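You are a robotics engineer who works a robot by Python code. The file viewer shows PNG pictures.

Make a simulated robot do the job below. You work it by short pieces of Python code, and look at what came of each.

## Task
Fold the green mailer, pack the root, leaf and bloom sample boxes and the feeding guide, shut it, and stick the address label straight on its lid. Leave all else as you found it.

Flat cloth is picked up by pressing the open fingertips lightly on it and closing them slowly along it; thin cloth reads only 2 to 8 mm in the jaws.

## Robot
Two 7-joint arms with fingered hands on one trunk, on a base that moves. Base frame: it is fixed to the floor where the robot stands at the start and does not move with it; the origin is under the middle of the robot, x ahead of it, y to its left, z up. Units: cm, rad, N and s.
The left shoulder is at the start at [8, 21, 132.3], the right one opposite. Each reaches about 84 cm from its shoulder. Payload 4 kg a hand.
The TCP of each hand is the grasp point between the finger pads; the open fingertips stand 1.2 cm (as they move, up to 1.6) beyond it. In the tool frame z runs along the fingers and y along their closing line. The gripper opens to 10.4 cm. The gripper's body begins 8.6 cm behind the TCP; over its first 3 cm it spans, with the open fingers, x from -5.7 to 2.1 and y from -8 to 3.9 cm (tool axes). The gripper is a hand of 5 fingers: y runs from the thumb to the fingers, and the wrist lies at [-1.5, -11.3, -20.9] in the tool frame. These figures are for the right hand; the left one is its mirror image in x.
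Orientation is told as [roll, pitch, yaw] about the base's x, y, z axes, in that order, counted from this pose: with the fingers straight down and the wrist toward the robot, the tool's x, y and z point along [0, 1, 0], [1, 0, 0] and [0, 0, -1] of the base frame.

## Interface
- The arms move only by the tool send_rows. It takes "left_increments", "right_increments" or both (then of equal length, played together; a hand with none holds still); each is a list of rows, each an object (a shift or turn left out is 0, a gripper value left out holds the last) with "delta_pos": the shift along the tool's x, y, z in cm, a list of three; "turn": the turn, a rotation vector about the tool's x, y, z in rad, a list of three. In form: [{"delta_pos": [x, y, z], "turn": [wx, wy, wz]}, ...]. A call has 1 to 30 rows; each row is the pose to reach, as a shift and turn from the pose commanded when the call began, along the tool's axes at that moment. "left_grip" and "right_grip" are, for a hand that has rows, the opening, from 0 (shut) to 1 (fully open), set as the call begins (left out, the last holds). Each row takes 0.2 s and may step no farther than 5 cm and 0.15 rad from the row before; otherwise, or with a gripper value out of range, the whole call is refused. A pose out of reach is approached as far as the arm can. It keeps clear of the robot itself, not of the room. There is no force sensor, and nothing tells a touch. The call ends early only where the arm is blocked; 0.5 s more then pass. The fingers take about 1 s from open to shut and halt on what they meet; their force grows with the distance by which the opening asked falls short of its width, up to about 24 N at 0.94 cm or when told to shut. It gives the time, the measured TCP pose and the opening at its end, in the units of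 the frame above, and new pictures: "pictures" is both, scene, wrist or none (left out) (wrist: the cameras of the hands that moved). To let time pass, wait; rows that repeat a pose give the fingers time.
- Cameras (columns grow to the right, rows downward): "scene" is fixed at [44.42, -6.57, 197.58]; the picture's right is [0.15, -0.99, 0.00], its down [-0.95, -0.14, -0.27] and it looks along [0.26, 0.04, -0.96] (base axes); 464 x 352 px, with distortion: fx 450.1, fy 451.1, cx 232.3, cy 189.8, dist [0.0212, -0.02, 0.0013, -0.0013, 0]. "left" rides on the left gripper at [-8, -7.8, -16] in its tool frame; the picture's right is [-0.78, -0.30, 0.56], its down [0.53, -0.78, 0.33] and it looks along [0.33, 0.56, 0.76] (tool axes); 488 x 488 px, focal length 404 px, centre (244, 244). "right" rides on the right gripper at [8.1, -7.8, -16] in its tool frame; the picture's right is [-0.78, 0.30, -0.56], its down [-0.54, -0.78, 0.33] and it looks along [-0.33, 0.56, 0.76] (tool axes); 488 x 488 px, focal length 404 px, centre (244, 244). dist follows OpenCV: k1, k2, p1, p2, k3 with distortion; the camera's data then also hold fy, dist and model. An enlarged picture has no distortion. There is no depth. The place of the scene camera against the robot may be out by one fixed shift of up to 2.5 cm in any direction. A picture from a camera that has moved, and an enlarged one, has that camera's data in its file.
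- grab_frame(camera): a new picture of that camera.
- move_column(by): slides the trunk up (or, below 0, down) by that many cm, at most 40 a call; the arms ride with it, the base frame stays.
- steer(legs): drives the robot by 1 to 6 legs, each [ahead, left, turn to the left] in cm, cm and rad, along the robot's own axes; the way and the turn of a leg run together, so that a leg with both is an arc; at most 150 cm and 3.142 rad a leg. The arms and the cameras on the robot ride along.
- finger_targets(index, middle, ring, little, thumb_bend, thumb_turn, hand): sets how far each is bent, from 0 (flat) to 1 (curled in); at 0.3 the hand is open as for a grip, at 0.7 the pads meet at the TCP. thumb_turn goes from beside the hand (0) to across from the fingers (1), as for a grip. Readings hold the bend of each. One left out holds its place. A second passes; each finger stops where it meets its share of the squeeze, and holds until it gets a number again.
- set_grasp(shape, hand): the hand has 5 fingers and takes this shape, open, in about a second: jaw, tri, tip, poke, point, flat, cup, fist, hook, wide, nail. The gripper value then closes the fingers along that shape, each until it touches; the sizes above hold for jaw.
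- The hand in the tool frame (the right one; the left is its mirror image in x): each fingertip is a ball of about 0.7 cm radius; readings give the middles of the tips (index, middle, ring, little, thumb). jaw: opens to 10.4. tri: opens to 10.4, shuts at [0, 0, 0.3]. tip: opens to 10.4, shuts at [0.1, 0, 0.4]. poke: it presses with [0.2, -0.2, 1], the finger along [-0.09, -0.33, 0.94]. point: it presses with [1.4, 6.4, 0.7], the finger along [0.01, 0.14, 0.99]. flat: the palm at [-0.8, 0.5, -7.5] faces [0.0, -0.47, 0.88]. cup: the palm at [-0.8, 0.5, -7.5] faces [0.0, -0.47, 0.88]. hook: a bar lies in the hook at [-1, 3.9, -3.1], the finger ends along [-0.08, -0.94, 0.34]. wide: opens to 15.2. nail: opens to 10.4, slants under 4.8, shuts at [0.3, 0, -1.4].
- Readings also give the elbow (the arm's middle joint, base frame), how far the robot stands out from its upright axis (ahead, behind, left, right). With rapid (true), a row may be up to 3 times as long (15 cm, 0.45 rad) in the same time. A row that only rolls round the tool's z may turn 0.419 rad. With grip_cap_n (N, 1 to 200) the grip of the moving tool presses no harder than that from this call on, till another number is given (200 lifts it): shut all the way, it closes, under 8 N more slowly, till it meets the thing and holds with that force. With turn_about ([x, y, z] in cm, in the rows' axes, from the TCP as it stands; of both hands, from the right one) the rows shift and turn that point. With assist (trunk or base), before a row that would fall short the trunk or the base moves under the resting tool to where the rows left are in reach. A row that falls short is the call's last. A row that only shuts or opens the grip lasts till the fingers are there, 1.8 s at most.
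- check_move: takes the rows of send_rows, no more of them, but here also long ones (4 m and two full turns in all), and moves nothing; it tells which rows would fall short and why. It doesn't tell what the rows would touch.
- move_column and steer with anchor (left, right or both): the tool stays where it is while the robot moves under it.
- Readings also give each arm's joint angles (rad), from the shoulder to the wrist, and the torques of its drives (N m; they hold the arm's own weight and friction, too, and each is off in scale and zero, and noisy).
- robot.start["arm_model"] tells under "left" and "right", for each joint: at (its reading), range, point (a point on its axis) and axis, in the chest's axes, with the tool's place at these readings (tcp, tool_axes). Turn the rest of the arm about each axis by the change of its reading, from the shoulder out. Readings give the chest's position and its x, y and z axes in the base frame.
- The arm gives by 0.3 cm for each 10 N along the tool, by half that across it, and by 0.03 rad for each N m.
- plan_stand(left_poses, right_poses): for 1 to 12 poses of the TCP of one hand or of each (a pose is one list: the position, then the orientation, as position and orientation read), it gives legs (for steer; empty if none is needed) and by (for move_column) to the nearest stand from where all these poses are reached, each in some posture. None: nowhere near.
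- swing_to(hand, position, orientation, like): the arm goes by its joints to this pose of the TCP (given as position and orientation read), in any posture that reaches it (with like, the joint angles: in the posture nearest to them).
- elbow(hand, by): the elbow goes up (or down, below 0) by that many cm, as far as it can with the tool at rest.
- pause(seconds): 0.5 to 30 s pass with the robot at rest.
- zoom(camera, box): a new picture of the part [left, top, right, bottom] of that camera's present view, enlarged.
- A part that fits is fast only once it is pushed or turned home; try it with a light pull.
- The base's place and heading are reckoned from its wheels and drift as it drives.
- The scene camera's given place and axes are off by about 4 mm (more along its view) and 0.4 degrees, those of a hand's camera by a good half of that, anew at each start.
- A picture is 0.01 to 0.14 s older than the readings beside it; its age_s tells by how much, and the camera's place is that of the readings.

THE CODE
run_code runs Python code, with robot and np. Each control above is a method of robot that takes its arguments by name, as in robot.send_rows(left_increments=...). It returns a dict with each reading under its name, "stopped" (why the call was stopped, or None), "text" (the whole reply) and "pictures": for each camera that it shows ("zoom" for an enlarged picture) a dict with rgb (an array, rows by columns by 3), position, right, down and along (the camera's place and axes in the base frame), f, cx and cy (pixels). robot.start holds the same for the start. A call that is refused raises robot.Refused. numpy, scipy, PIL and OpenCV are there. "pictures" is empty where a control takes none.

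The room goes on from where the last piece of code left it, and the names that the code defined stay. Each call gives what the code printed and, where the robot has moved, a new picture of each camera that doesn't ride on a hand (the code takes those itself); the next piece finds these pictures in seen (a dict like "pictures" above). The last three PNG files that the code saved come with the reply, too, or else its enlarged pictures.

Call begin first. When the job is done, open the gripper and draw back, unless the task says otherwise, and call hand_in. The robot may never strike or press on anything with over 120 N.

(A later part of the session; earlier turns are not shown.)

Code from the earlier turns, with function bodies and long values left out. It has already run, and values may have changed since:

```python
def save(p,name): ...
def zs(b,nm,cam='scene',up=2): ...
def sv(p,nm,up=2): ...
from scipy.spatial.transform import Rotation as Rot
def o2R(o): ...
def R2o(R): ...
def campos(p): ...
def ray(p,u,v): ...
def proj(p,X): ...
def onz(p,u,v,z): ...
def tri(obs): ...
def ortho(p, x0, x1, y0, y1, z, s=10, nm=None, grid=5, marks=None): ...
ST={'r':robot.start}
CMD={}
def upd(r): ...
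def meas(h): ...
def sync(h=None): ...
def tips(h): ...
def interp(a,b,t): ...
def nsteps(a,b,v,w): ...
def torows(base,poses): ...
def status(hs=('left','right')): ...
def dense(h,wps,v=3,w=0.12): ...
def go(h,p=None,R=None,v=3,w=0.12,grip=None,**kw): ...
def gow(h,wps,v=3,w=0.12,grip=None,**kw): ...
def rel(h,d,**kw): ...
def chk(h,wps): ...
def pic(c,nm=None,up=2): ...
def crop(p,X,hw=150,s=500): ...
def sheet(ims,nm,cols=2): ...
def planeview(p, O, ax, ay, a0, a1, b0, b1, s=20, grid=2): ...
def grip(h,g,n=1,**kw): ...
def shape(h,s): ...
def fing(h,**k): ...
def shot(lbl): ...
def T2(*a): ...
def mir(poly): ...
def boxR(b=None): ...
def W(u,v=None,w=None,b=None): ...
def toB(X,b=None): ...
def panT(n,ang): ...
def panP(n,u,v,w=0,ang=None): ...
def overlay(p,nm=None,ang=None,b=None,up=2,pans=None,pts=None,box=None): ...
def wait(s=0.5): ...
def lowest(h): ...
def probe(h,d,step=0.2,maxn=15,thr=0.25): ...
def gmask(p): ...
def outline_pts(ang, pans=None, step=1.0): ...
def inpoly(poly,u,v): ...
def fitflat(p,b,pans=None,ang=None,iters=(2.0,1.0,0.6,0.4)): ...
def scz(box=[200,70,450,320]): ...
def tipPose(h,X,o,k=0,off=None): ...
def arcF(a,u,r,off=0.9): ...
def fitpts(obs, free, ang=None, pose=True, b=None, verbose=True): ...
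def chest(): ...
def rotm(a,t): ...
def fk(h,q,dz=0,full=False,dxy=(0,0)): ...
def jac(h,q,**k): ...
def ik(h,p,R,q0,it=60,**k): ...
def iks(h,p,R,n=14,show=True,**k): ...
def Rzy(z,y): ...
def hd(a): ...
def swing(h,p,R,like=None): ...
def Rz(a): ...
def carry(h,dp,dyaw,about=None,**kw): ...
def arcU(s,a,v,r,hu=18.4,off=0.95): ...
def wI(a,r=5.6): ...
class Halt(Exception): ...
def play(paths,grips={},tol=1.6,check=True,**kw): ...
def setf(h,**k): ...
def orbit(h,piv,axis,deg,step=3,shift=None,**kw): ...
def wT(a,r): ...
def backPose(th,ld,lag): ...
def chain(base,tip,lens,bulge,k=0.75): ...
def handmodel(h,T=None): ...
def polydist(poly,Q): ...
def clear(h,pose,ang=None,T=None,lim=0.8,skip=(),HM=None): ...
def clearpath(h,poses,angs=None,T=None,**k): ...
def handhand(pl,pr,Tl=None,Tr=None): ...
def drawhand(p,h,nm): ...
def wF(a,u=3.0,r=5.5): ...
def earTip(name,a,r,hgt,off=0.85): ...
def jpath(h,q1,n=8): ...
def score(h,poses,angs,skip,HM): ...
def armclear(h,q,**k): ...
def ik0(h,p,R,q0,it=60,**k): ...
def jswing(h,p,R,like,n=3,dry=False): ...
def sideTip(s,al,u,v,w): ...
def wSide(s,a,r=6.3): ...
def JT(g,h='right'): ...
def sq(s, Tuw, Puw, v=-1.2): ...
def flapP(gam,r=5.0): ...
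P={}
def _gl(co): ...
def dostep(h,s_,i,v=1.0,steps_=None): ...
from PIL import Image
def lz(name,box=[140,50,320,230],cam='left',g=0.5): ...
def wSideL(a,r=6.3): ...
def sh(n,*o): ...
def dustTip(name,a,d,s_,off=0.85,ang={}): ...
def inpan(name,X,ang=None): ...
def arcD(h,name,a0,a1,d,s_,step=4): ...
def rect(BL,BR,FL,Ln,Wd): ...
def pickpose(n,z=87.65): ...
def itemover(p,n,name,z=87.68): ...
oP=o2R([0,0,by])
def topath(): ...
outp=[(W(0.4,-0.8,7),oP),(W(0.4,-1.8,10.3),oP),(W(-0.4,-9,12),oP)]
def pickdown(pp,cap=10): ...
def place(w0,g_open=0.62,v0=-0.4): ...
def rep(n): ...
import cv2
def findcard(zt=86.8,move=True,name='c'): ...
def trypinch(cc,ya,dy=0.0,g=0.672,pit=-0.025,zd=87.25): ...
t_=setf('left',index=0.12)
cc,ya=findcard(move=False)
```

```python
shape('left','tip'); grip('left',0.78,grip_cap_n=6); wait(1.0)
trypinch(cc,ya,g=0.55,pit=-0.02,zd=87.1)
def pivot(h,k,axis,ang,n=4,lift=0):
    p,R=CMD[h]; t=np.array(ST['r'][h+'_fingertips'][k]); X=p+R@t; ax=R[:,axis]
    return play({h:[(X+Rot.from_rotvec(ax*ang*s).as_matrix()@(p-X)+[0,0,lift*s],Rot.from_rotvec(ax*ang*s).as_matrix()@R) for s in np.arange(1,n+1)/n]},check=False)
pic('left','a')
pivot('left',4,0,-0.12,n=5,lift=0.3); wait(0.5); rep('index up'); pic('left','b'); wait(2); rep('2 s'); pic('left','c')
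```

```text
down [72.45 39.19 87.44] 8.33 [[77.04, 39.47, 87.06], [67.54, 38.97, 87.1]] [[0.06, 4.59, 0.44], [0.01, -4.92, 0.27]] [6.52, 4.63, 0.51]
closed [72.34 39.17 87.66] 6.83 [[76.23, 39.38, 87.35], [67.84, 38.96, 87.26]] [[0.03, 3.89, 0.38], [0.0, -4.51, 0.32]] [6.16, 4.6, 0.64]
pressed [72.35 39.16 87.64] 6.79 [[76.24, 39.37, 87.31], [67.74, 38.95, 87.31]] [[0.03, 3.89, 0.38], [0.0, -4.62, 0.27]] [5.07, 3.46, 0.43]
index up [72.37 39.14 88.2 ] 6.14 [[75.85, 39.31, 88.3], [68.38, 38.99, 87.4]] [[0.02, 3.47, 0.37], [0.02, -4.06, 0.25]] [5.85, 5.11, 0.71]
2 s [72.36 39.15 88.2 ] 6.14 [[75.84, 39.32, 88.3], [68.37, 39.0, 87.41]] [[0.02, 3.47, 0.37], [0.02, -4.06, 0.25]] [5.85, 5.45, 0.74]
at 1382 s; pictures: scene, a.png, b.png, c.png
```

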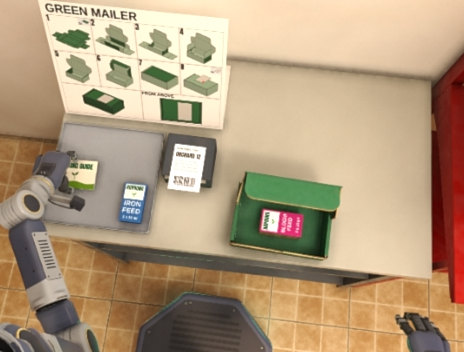

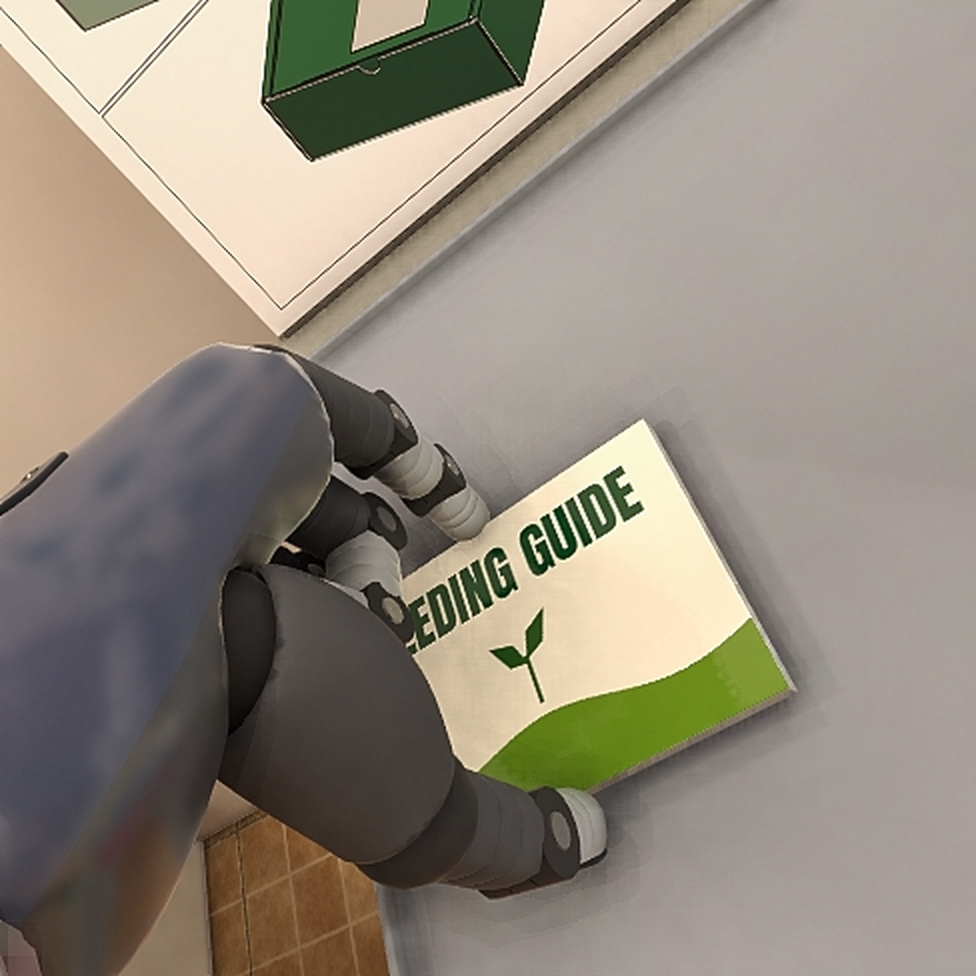

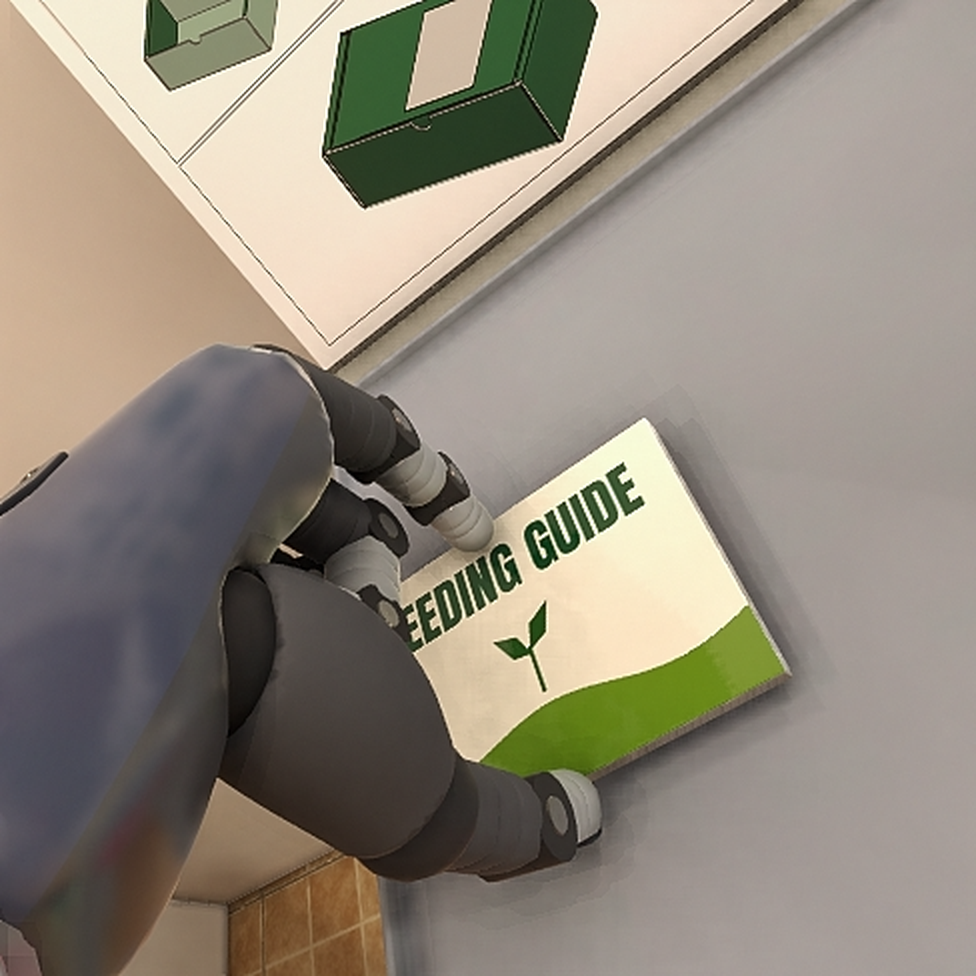

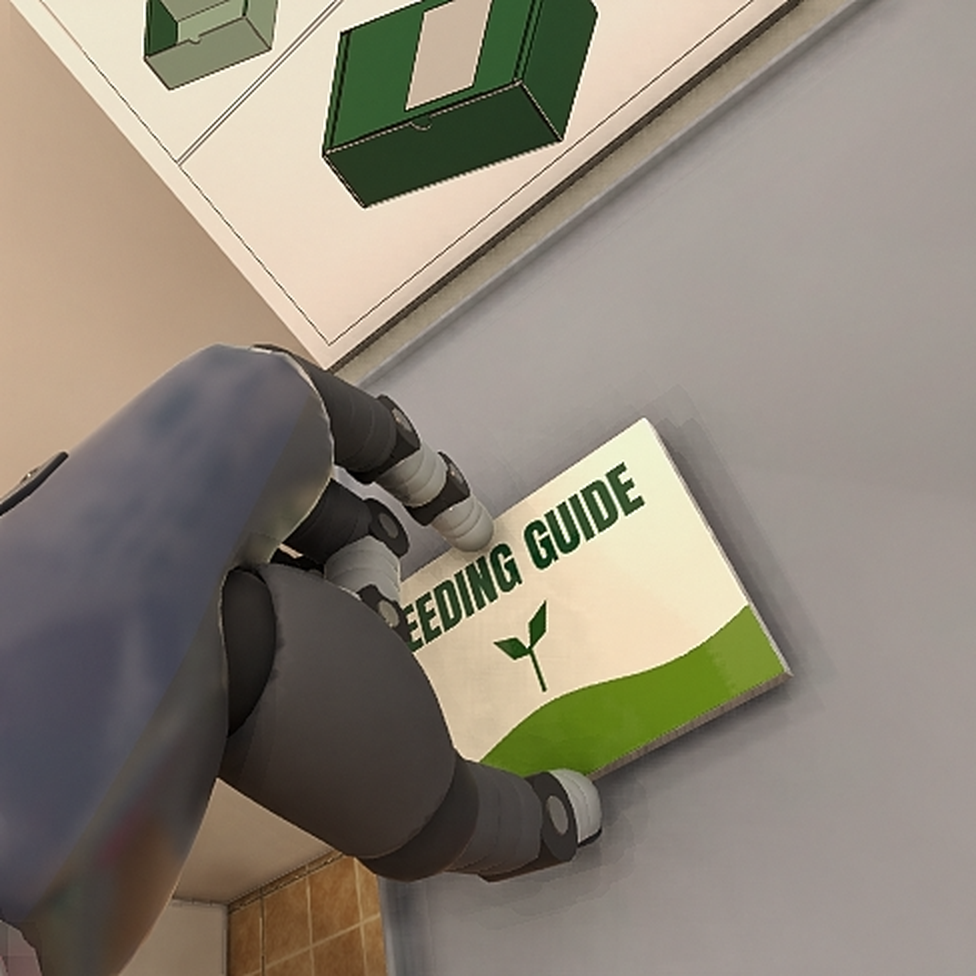

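```python
import inspect
print(outp,oP)
status()
```

```text
[(array([ 66.14, -14.42,  93.15]), array([[ 0.02,  1.  ,  0.  ],
       [ 1.  , -0.02,  0.  ],
       [ 0.  ,  0.  , -1.  ]])), (array([ 65.14, -14.4 ,  96.45]), array([[ 0.02,  1.  ,  0.  ],
       [ 1.  , -0.02,  0.  ],
       [ 0.  ,  0.  , -1.  ]])), (array([ 57.96, -13.46,  98.15]), array([[ 0.02,  1.  ,  0.  ],
       [ 1.  , -0.02,  0.  ],
       [ 0.  ,  0.  , -1.  ]]))] [[ 0.02  1.    0.  ]
 [ 1.   -0.02  0.  ]
 [ 0.    0.   -1.  ]]
left p [72.36 39.15 88.2 ] o [-0.   -0.14  0.04] err [0.11 0.04 0.25] ang 0.005 gap 6.14 q [ 0.79  0.09 -0.25  1.52  0.46 -0.94 -0.64]
right p [ 42.22 -41.95  97.83] o [ 0.  -0.   0.1] err [ 0.22  0.05 -0.17] ang 0.004 gap 9.72 q [-0.22 -0.44  1.57  1.94  1.09 -1.67 -1.14]
at 1382 s; pictures: none, as the robot has not moved
```

```python
grip('left',0.85); wait(0.5)
cc,ya=findcard()
scz([30,115,230,245]); sv(P['zoom'],'z',2)
```

```text
card [72.71 39.17] yaw 3.2 size [ 7.37 10.44]
at 1390 s; pictures: scene, c.png, z.png
```

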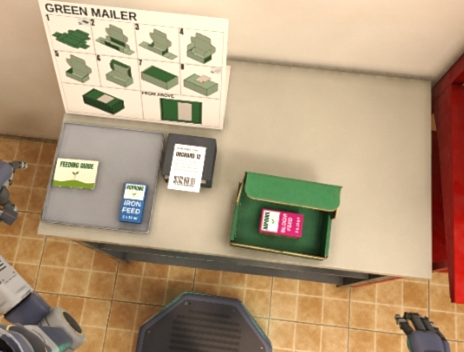

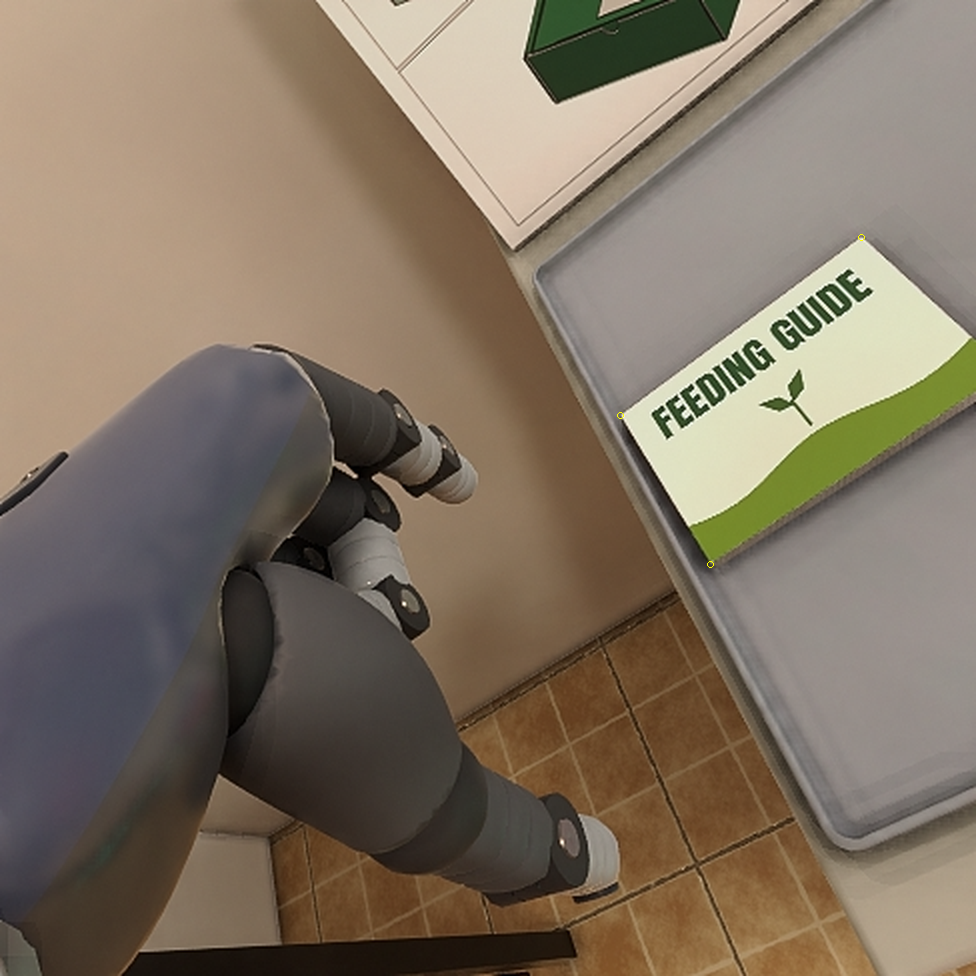

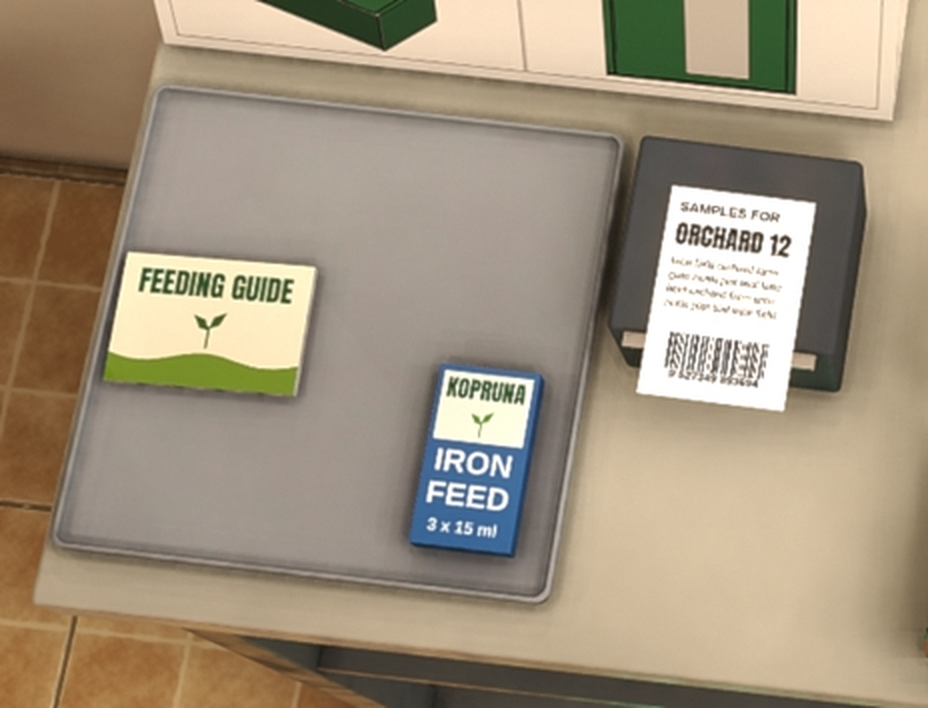

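```python
trypinch(cc,ya,dy=1.8,g=0.69,pit=-0.035,zd=87.15)
pic('left','a')
```

```text
down [72.68 40.95 87.65] 8.21 [[77.48, 41.28, 87.35], [67.77, 40.63, 87.25]] [[0.06, 4.8, 0.43], [-0.05, -4.93, 0.27]] [6.04, 4.11, 0.47]
closed [72.57 40.96 87.52] 7.1 [[76.82, 41.22, 87.26], [68.25, 40.67, 87.08]] [[0.03, 4.25, 0.36], [-0.05, -4.34, 0.34]] [6.71, 4.39, 0.96]
pressed [72.69 41.02 87.63] 6.94 [[76.74, 41.27, 87.32], [68.27, 40.79, 87.2]] [[0.02, 4.05, 0.41], [0.02, -4.44, 0.32]] [5.07, 2.81, 0.64]
at 1400 s; pictures: scene, a.png
```

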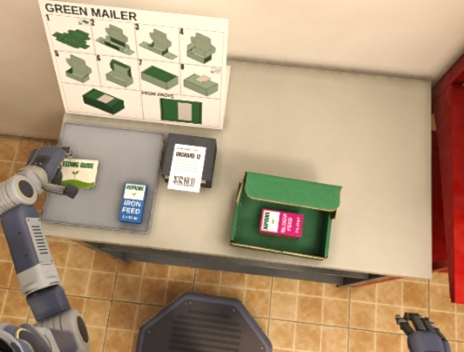

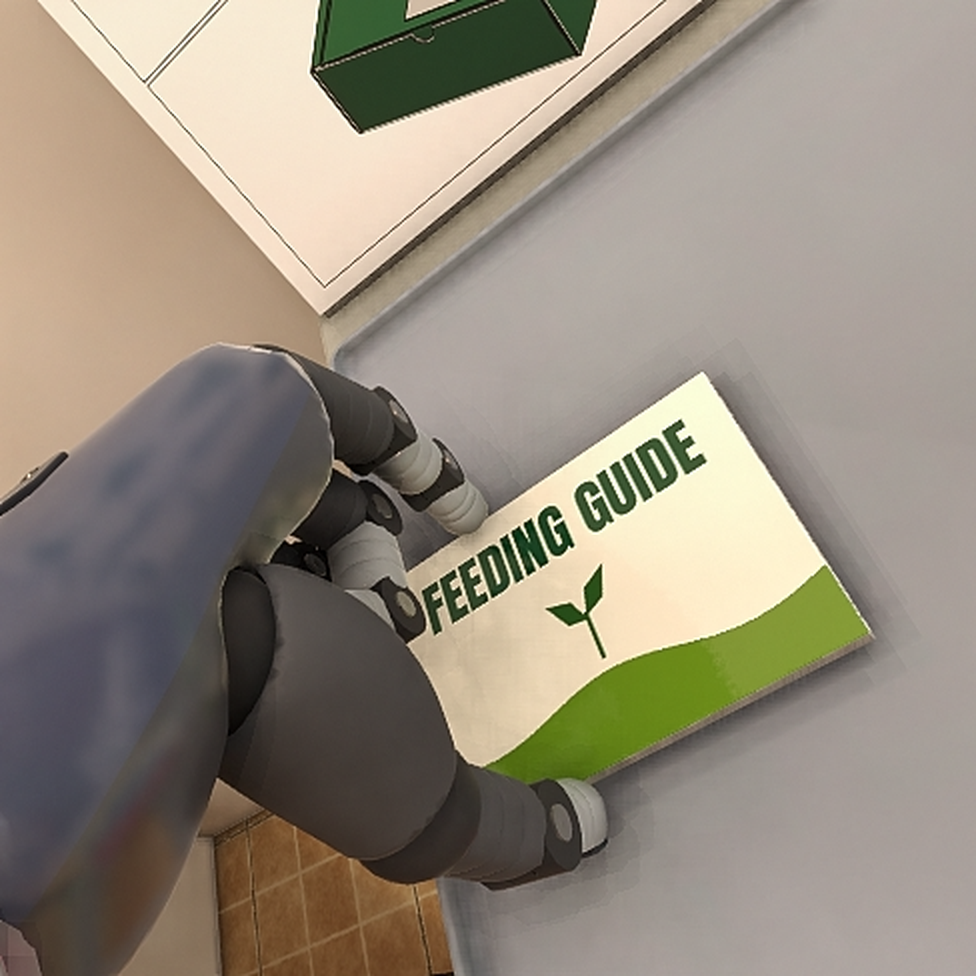

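```python
p0,Rk=CMD['left']
path=[(p0,Rk)]*2+[(p0+[0,-0.1,1.9],Rk),(p0+[0,1.2,2.0],Rk),(p0+[0,2.5,1.6],Rk)]
play({'left':path},{'left':0.55},check=False,grip_cap_n=6); rep('after')
pic('left','a'); wait(1.0); rep('later'); pic('left','b')
```

```text
after [72.52 43.37 88.69] 5.79 [[76.17, 43.61, 88.39], [68.84, 43.12, 88.26]] [[0.04, 3.65, 0.41], [-0.05, -3.7, 0.32]] [7.84, 6.12, 0.83]
later [72.52 43.36 88.72] 5.79 [[76.17, 43.6, 88.42], [68.84, 43.11, 88.29]] [[0.04, 3.65, 0.41], [-0.05, -3.7, 0.32]] [8.51, 6.0, 0.82]
at 1406 s; pictures: scene, a.png, b.png
```

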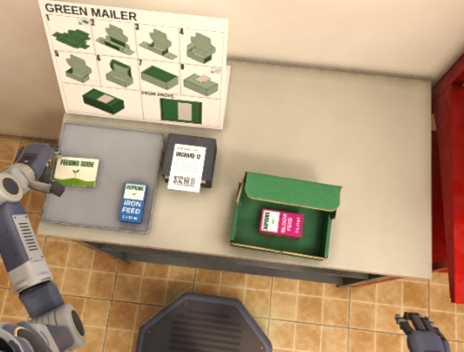

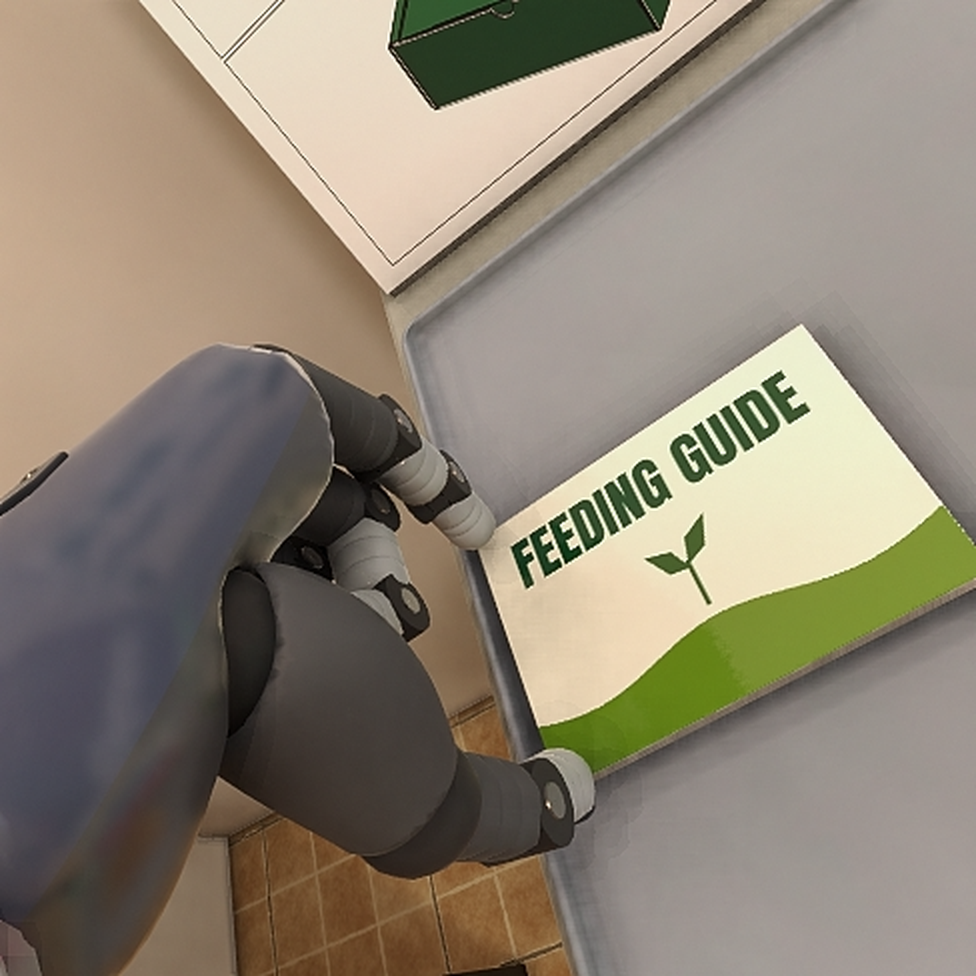

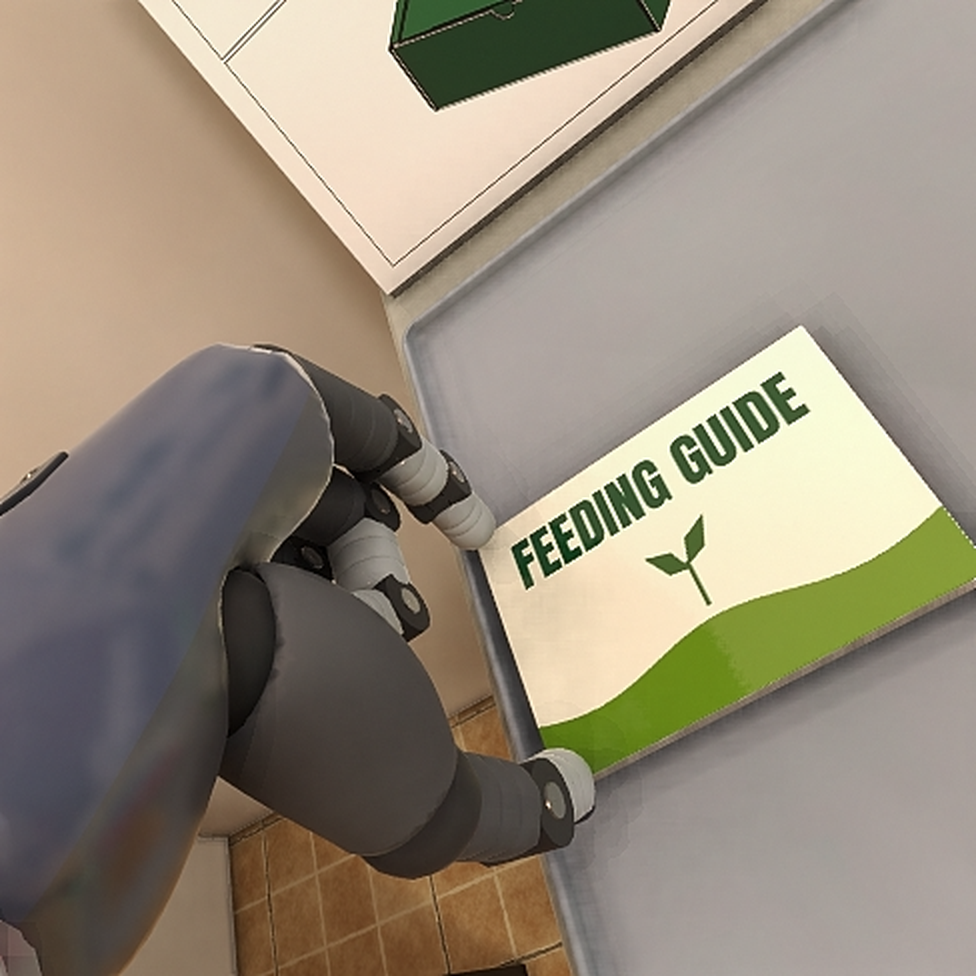

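```python
grip('left',0.8); cc,ya=findcard()
shape('left','nail')
ims=[]
for g in [0.8,0.72,0.66,0.6,0.54,0.48,0.44]:
    grip('left',g); wait(0.5); t=np.array(ST['r']['left_fingertips']); print(g,ST['r']['left_finger_gap'],np.round(t,2).tolist())
    if g in(0.72,0.6,0.44):
        p_=pic('left',''); ims.append(np.asarray(p_['rgb'])[150:488,100:400])
Image.fromarray(np.hstack(ims).astype('uint8')).resize((1800,676),Image.LANCZOS).save('n.png')
print({k:v for k,v in ST['r'].items() if 'left' in k})
```

```text
card [73.2  39.38] yaw 3.3 size [ 7.37 10.44]
0.8 8.38 [[-0.04, 4.92, 0.33], [0.88, -0.41, -4.71], [2.53, -0.79, -5.5], [3.67, -0.87, -6.2], [0.1, -5.02, 0.31]]
0.72 7.51 [[-0.01, 4.4, 0.4], [0.83, -0.29, -4.65], [2.44, -0.68, -5.6], [3.67, -0.87, -6.2], [-0.01, -4.46, 0.19]]
0.66 6.95 [[-0.04, 4.2, 0.2], [0.83, -0.29, -4.65], [2.32, -0.82, -5.64], [3.67, -0.87, -6.2], [0.08, -4.33, 0.16]]
0.6 6.23 [[0.02, 3.82, -0.3], [0.83, -0.29, -4.65], [2.6, -0.66, -5.56], [3.58, -0.76, -6.18], [-0.01, -3.89, -0.41]]
0.54 5.62 [[0.02, 3.47, -0.73], [0.9, -0.35, -4.72], [2.47, -0.66, -5.5], [3.69, -0.79, -6.15], [0.0, -3.64, -0.95]]
0.48 5.0 [[-0.09, 3.15, -1.24], [0.9, -0.38, -4.7], [2.5, -0.68, -5.45], [3.63, -0.78, -6.26], [0.01, -3.32, -1.21]]
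0.44 4.53 [[-0.12, 3.0, -1.39], [0.91, -0.33, -4.65], [2.57, -0.73, -5.46], [3.68, -0.8, -6.16], [-0.16, -3.1, -1.46]]
{'left_position': [64.87, 47.53, 96.04], 'left_orientation': [0.0, -0.045, 0.0], 'left_finger_gap': 4.53, 'left_shape': 'nail', 'left_bend': [0.61, 0.93, 0.95, 0.96, 0.4, 1.0], 'left_fingertips': [[-0.12, 3.0, -1.39], [0.91, -0.33, -4.65], [2.57, -0.73, -5.46], [3.68, -0.8, -6.16], [-0.16, -3.1, -1.46]], 'left_joint angles': [1.012, 0.229, -0.14, 1.679, 0.546, -1.431, -0.815], 'left_joint torques': [0.0, 7.8, 0.42, 5.61, 0.47, 0.68, 0.02], 'left_elbow': [34.46, 27.7, 104.88], 'trunk travel left (down, up)': [-71.8, 12.2]}
at 1425 s; pictures: scene, c.png, n.png
```

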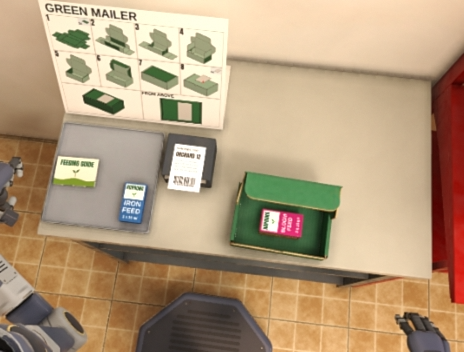

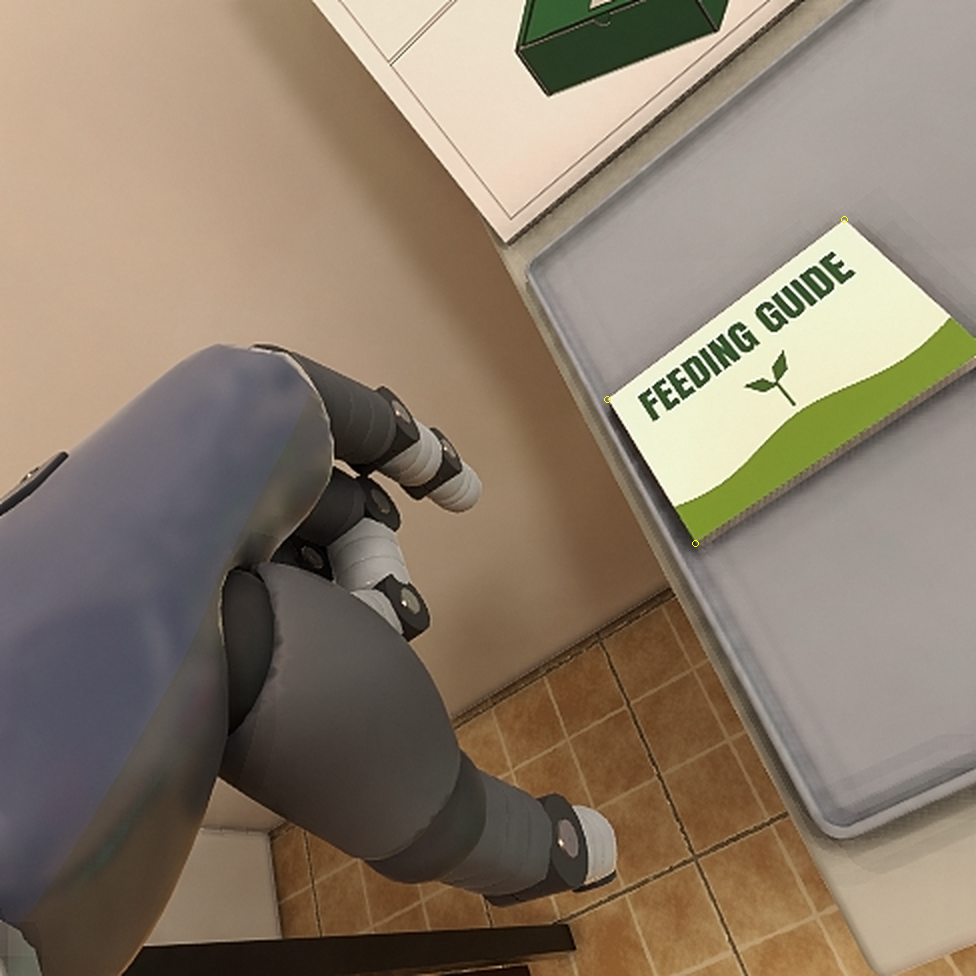

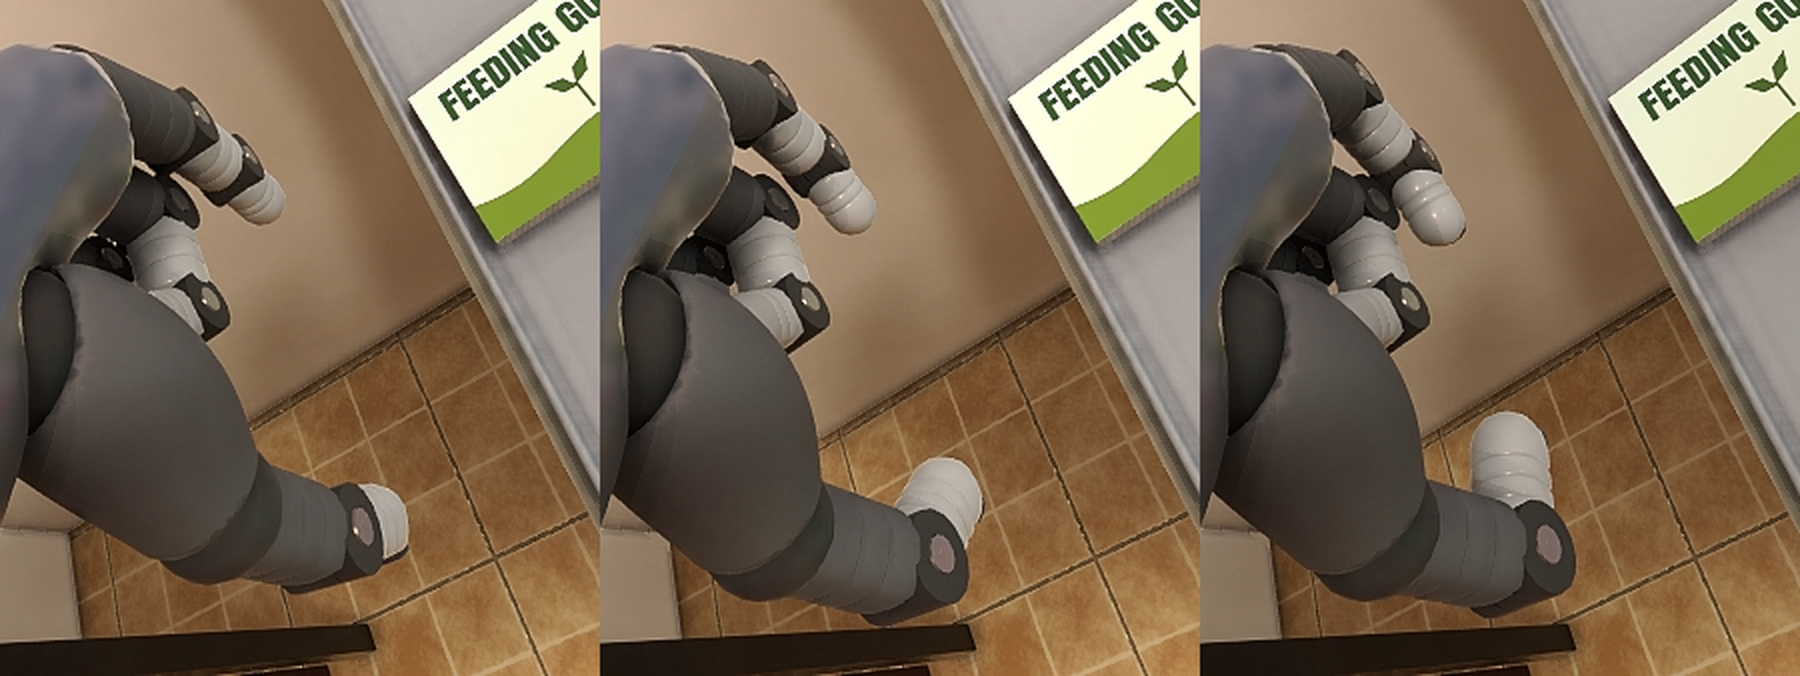

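```python
Rk=o2R([0,-0.015,ya]); pc=cc.copy()
gow('left',[(np.r_[pc+[-1,2],92],Rk),(np.r_[pc,88.6],Rk)],v=2,grip=0.78); wait(0.5)
e=(meas('left')[0]-CMD['left'][0])[:2]; pc=pc-e*0.7
go('left',np.r_[pc,87.4],Rk,v=0.4); wait(0.5); rep('down')
grip('left',0.71); wait(0.5); rep('near')
go('left',np.r_[pc,87.15],Rk,v=0.4); rep('press')
play({'left':[(np.r_[pc,87.05],Rk),(np.r_[pc,86.95],Rk),(np.r_[pc,86.95],Rk)]},{'left':0.59},check=False,grip_cap_n=30); rep('closed'); print(ST['r']['left_bend'])
pic('left','a')
```

```text
down [73.22 39.59 87.5 ] 8.12 [[78.0, 39.92, 87.15], [68.39, 39.32, 87.15]] [[0.07, 4.79, 0.41], [0.0, -4.84, 0.29]] [7.22, 5.25, 0.56]
near [73.16 39.51 87.53] 7.41 [[77.52, 39.73, 87.18], [68.65, 39.23, 87.15]] [[-0.02, 4.36, 0.41], [-0.03, -4.52, 0.32]] [7.15, 5.16, 0.74]
press [73.16 39.51 87.52] 7.41 [[77.52, 39.73, 87.17], [68.65, 39.23, 87.14]] [[-0.02, 4.36, 0.41], [-0.03, -4.52, 0.32]] [5.85, 3.21, 0.29]
closed [73.25 39.5  87.95] 7.14 [[76.52, 39.6, 87.56], [69.69, 39.3, 87.57]] [[-0.09, 3.26, 0.45], [0.0, -3.57, 0.32]] [2.94, -0.24, -0.36]
[0.5, 0.99, 1.0, 1.0, 0.49, 1.0]
at 1437 s; pictures: scene, a.png
```

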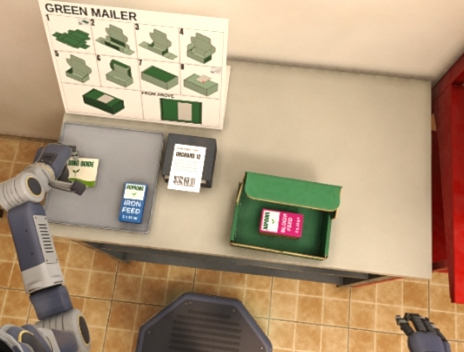

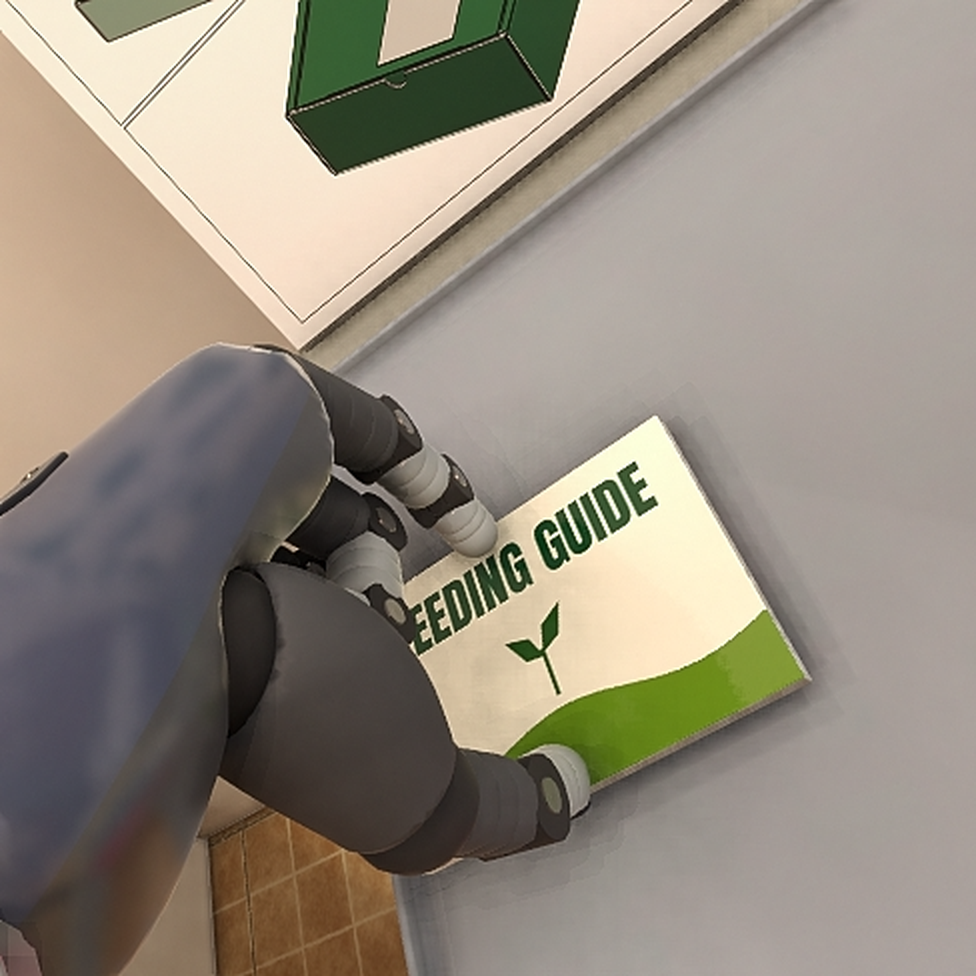

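```python
go('left',np.r_[pc,87.9],Rk,v=0.5); go('left',np.r_[pc,89.5],Rk,v=1); grip('left',0.8,grip_cap_n=6)
cc,ya=findcard()
grip('left',0.44); wait(1.0); print(np.round(ST['r']['left_fingertips'],2).tolist())
tab=[]
for b in [0.0,0.04,0.08,0.12,0.16,0.2,0.24,0.28,0.32,0.36,0.4]:
    t=setf('left',index=b); tab.append((b,t[0],t[4])); print(b,t[0],t[4],np.linalg.norm(t[0]-t[4]).round(2))
z_=lz('t',[230,330,370,470],g=0.7)
```

```text
card [74.9  39.06] yaw -0.8 size [ 7.34 10.43]
[[-0.05, 3.05, -1.38], [0.87, -0.43, -4.71], [2.54, -0.65, -5.62], [3.68, -0.79, -6.21], [-0.13, -2.99, -1.41]]
0.0 [-1.14  8.45 -1.71] [-0.09 -3.15 -1.43] 11.65
0.04 [-1.04  9.22 -1.9 ] [-0.09 -3.15 -1.43] 12.42
0.08 [-0.98  8.76 -1.56] [-0.09 -3.15 -1.43] 11.94
0.12 [-0.96  8.58 -1.34] [-0.09 -3.15 -1.43] 11.76
0.16 [-0.82  7.92 -0.86] [-0.09 -3.15 -1.43] 11.11
0.2 [-0.79  7.22 -0.35] [-0.09 -3.15 -1.43] 10.45
0.24 [-0.7   6.71 -0.11] [-0.09 -3.15 -1.43] 9.97
0.28 [-0.6  6.2  0.2] [-0.09 -3.15 -1.43] 9.5
0.32 [-0.54  5.66  0.41] [-0.17 -3.03 -1.37] 8.88
0.36 [-0.54  5.82  0.25] [-0.17 -3.03 -1.37] 9.0
0.4 [-0.63  5.42  0.44] [-0.17 -3.03 -1.37] 8.65
at 1489 s; pictures: scene, c.png, t.png
```

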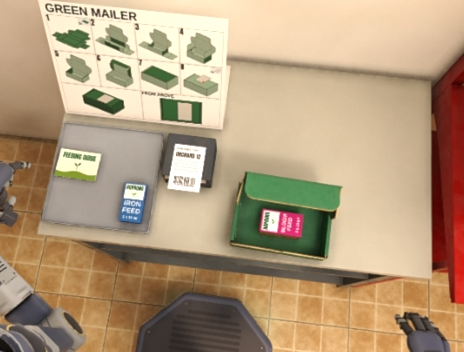

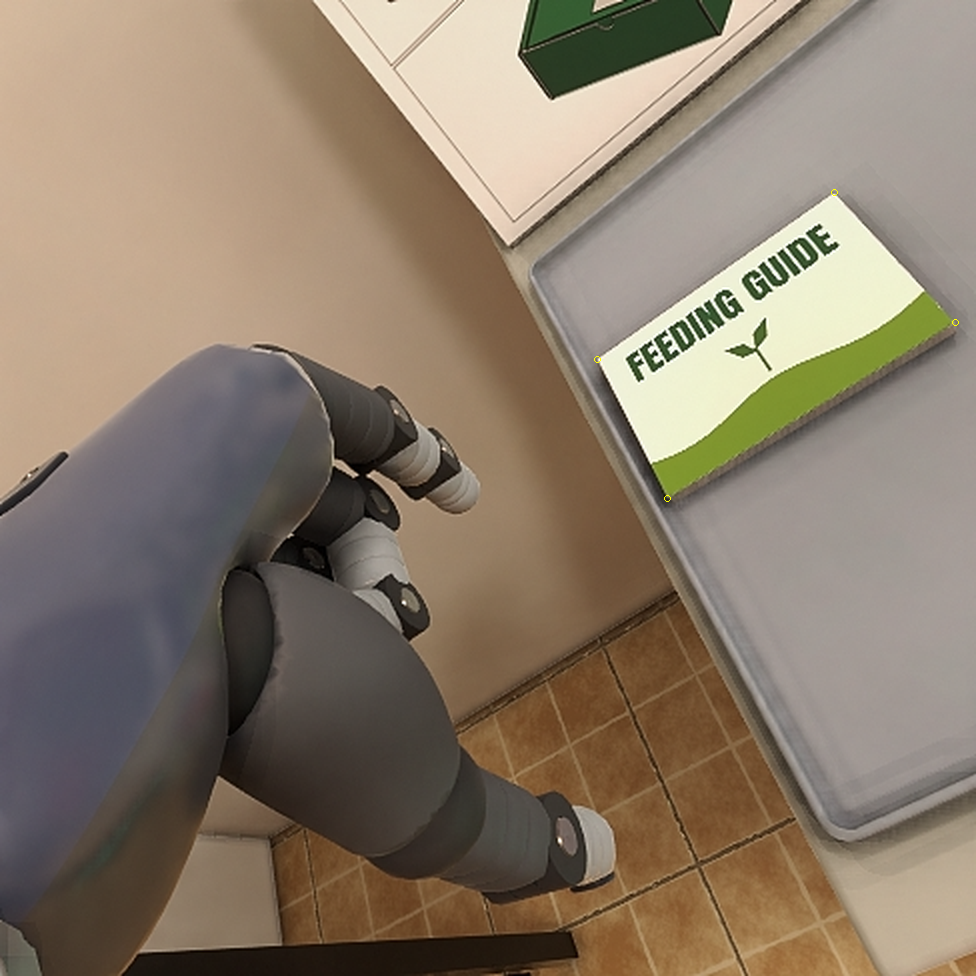

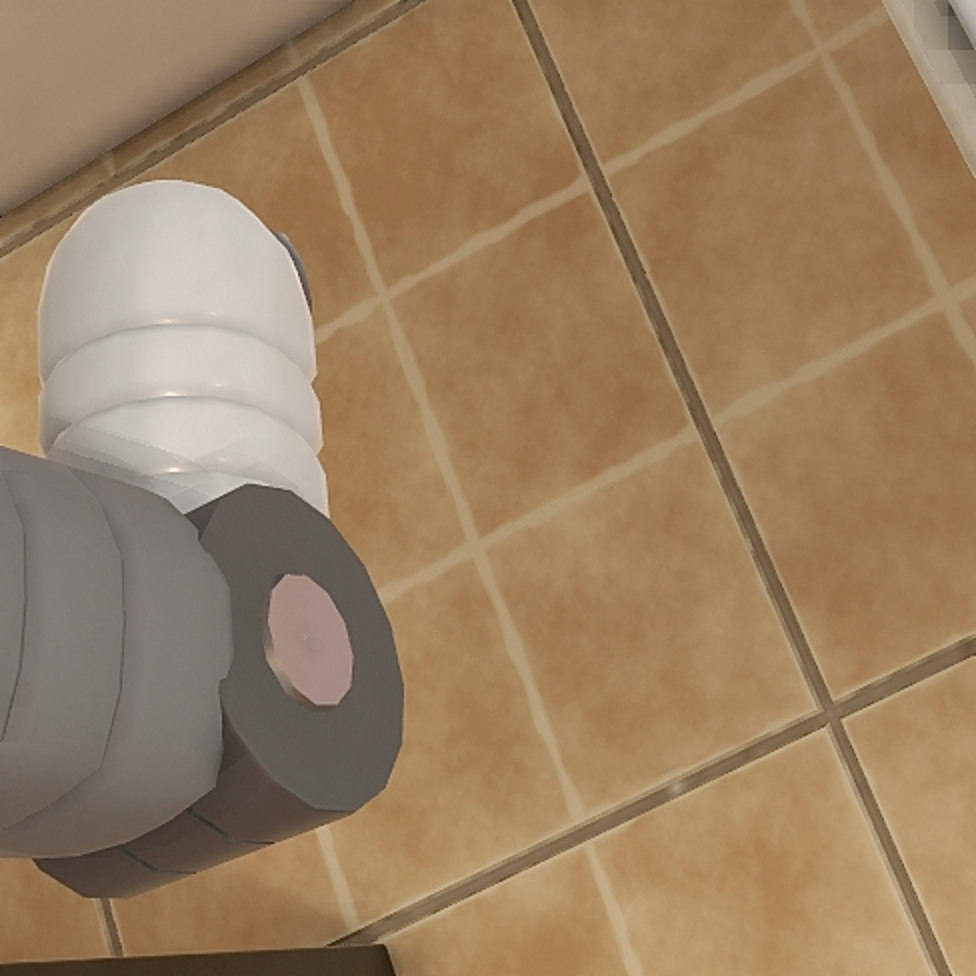

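```python
setf('left',index=0.2)
tT=np.array([-0.1,-3.1,-1.42])
def TH(X,pit,yaw): 
    R=o2R([0,pit,yaw]); return (np.array(X,float)-R@tT,R)
xe=cc[0]-3.67
gow('left',[TH([xe-1.6,cc[1]+2,92],-0.245,ya),TH([xe-1.6,cc[1],88.0],-0.245,ya)],v=2); wait(0.5); rep('above')
probe('left',[0,0,-1],step=0.15,maxn=9,thr=0.3); rep('floor')
pic('left','a')
```

```text
above [73.06 39.13 87.46] 8.02 [[79.13, 38.42, 88.87], [69.67, 39.08, 88.07]] [[-0.63, 6.24, 0.08], [-0.09, -3.15, -1.4]] [6.44, 6.26, 0.77]
-87.22 e -0.12 [-88.75 -91.81 -92.65 -93.19 -87.95] [-0.12  5.94  0.49  6.41  0.54  0.89 -0.04]
-87.07 e -0.13 [-88.61 -91.67 -92.51 -93.05 -87.81] [-0.18  6.31  0.14  5.96  0.52  0.86 -0.07]
-86.92 e -0.04 [-88.39 -91.43 -92.26 -92.81 -87.56] [-0.16  6.87  0.26  6.31  0.49  0.81 -0.03]
-86.77 e -0.07 [-88.26 -91.31 -92.15 -92.69 -87.44] [-0.42  6.97  0.23  6.2   0.41  0.85  0.09]
-86.62 e -0.01 [-88.05 -91.1  -91.94 -92.48 -87.23] [ 0.32  6.3   0.19  6.5   0.53  0.8  -0.06]
-86.47 e 0.08 [-87.81 -90.86 -91.7  -92.25 -87.03] [-0.6   6.45  0.32  5.13  0.3   0.74  0.  ]
-86.32 e -0.03 [-87.76 -90.83 -91.66 -92.21 -87.07] [ 0.27  5.28  0.48  4.3  -0.05  0.38 -0.02]
-86.17 e -0.24 [-87.81 -90.89 -91.73 -92.28 -87.13] [-0.56  5.55  0.3   3.94  0.01  0.49  0.01]
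-86.02 e -0.38 [-87.8  -90.88 -91.72 -92.27 -87.12] [-0.13  4.75  0.62  2.38 -0.23  0.54 -0.21]
floor [72.86 39.26 86.4 ] 8.03 [[78.93, 38.55, 87.8], [69.57, 39.23, 87.12]] [[-0.63, 6.24, 0.08], [-0.06, -3.02, -1.48]] [4.75, 2.38, 0.54]
at 1503 s; pictures: scene, a.png
```

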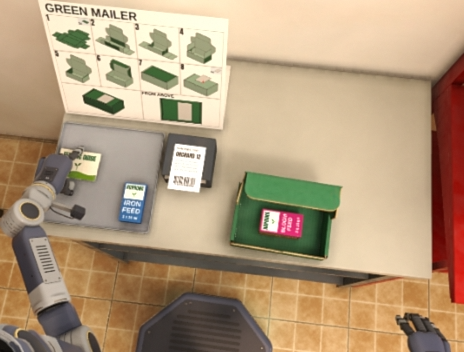

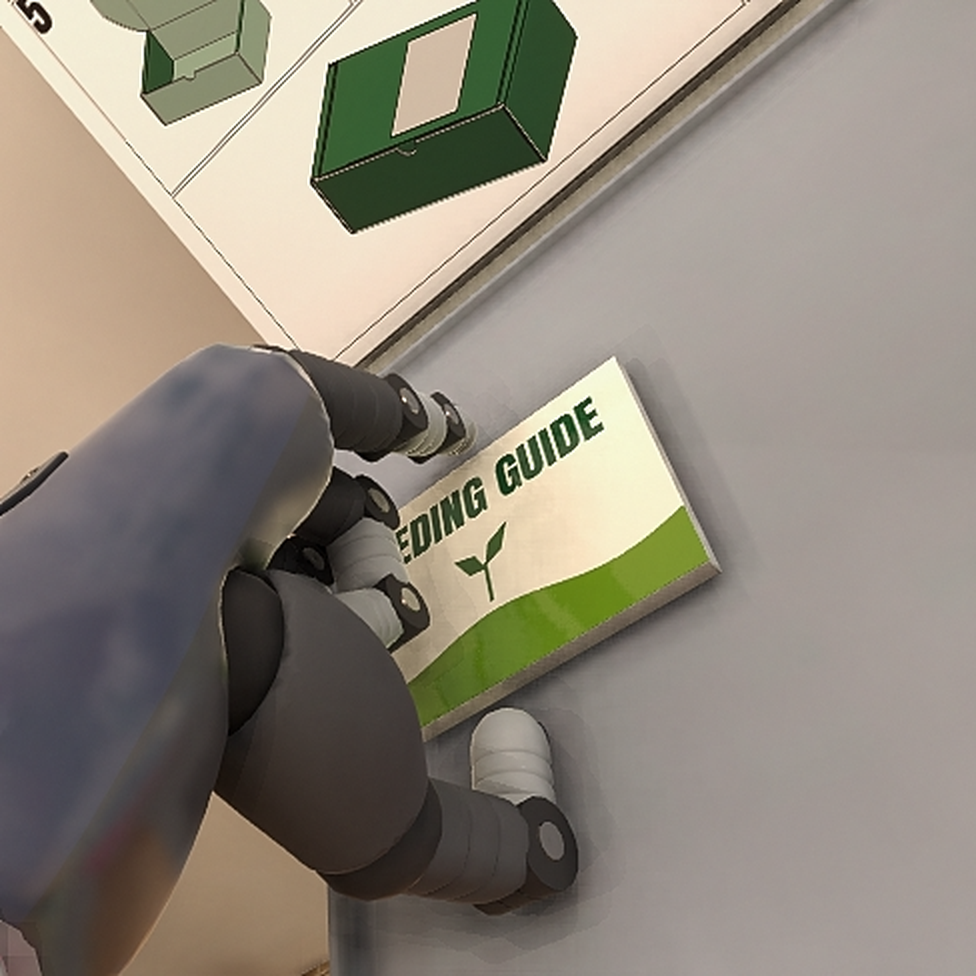

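```python
p0,Rk=CMD['left']; go('left',np.r_[p0[:2],86.5],Rk,v=0.5); go('left',np.r_[p0[0]+1.1,p0[1],86.5],Rk,v=0.4); go('left',np.r_[p0[0]+1.1,p0[1],86.38],Rk,v=0.4); rep('at edge')
lz('a',[180,280,340,440],g=0.8)
for b in [0.28,0.33]:
    setf('left',index=b); rep(str(b))
pic('left','b')
```

```text
at edge [74.13 39.16 86.43] 8.01 [[80.2, 38.45, 87.83], [70.84, 39.14, 87.15]] [[-0.63, 6.24, 0.08], [-0.06, -3.02, -1.48]] [6.27, 4.49, 0.66]
0.28 [74.13 39.15 86.42] 7.8 [[80.05, 38.38, 87.66], [70.84, 39.13, 87.14]] [[-0.69, 6.05, 0.2], [-0.06, -3.02, -1.48]] [5.74, 4.5, 0.62]
0.33 [74.21 39.11 86.4 ] 7.12 [[79.55, 38.43, 87.28], [70.92, 39.09, 87.11]] [[-0.61, 5.4, 0.42], [-0.06, -3.02, -1.48]] [5.42, 4.62, 0.56]
at 1517 s; pictures: scene, a.png, b.png
```

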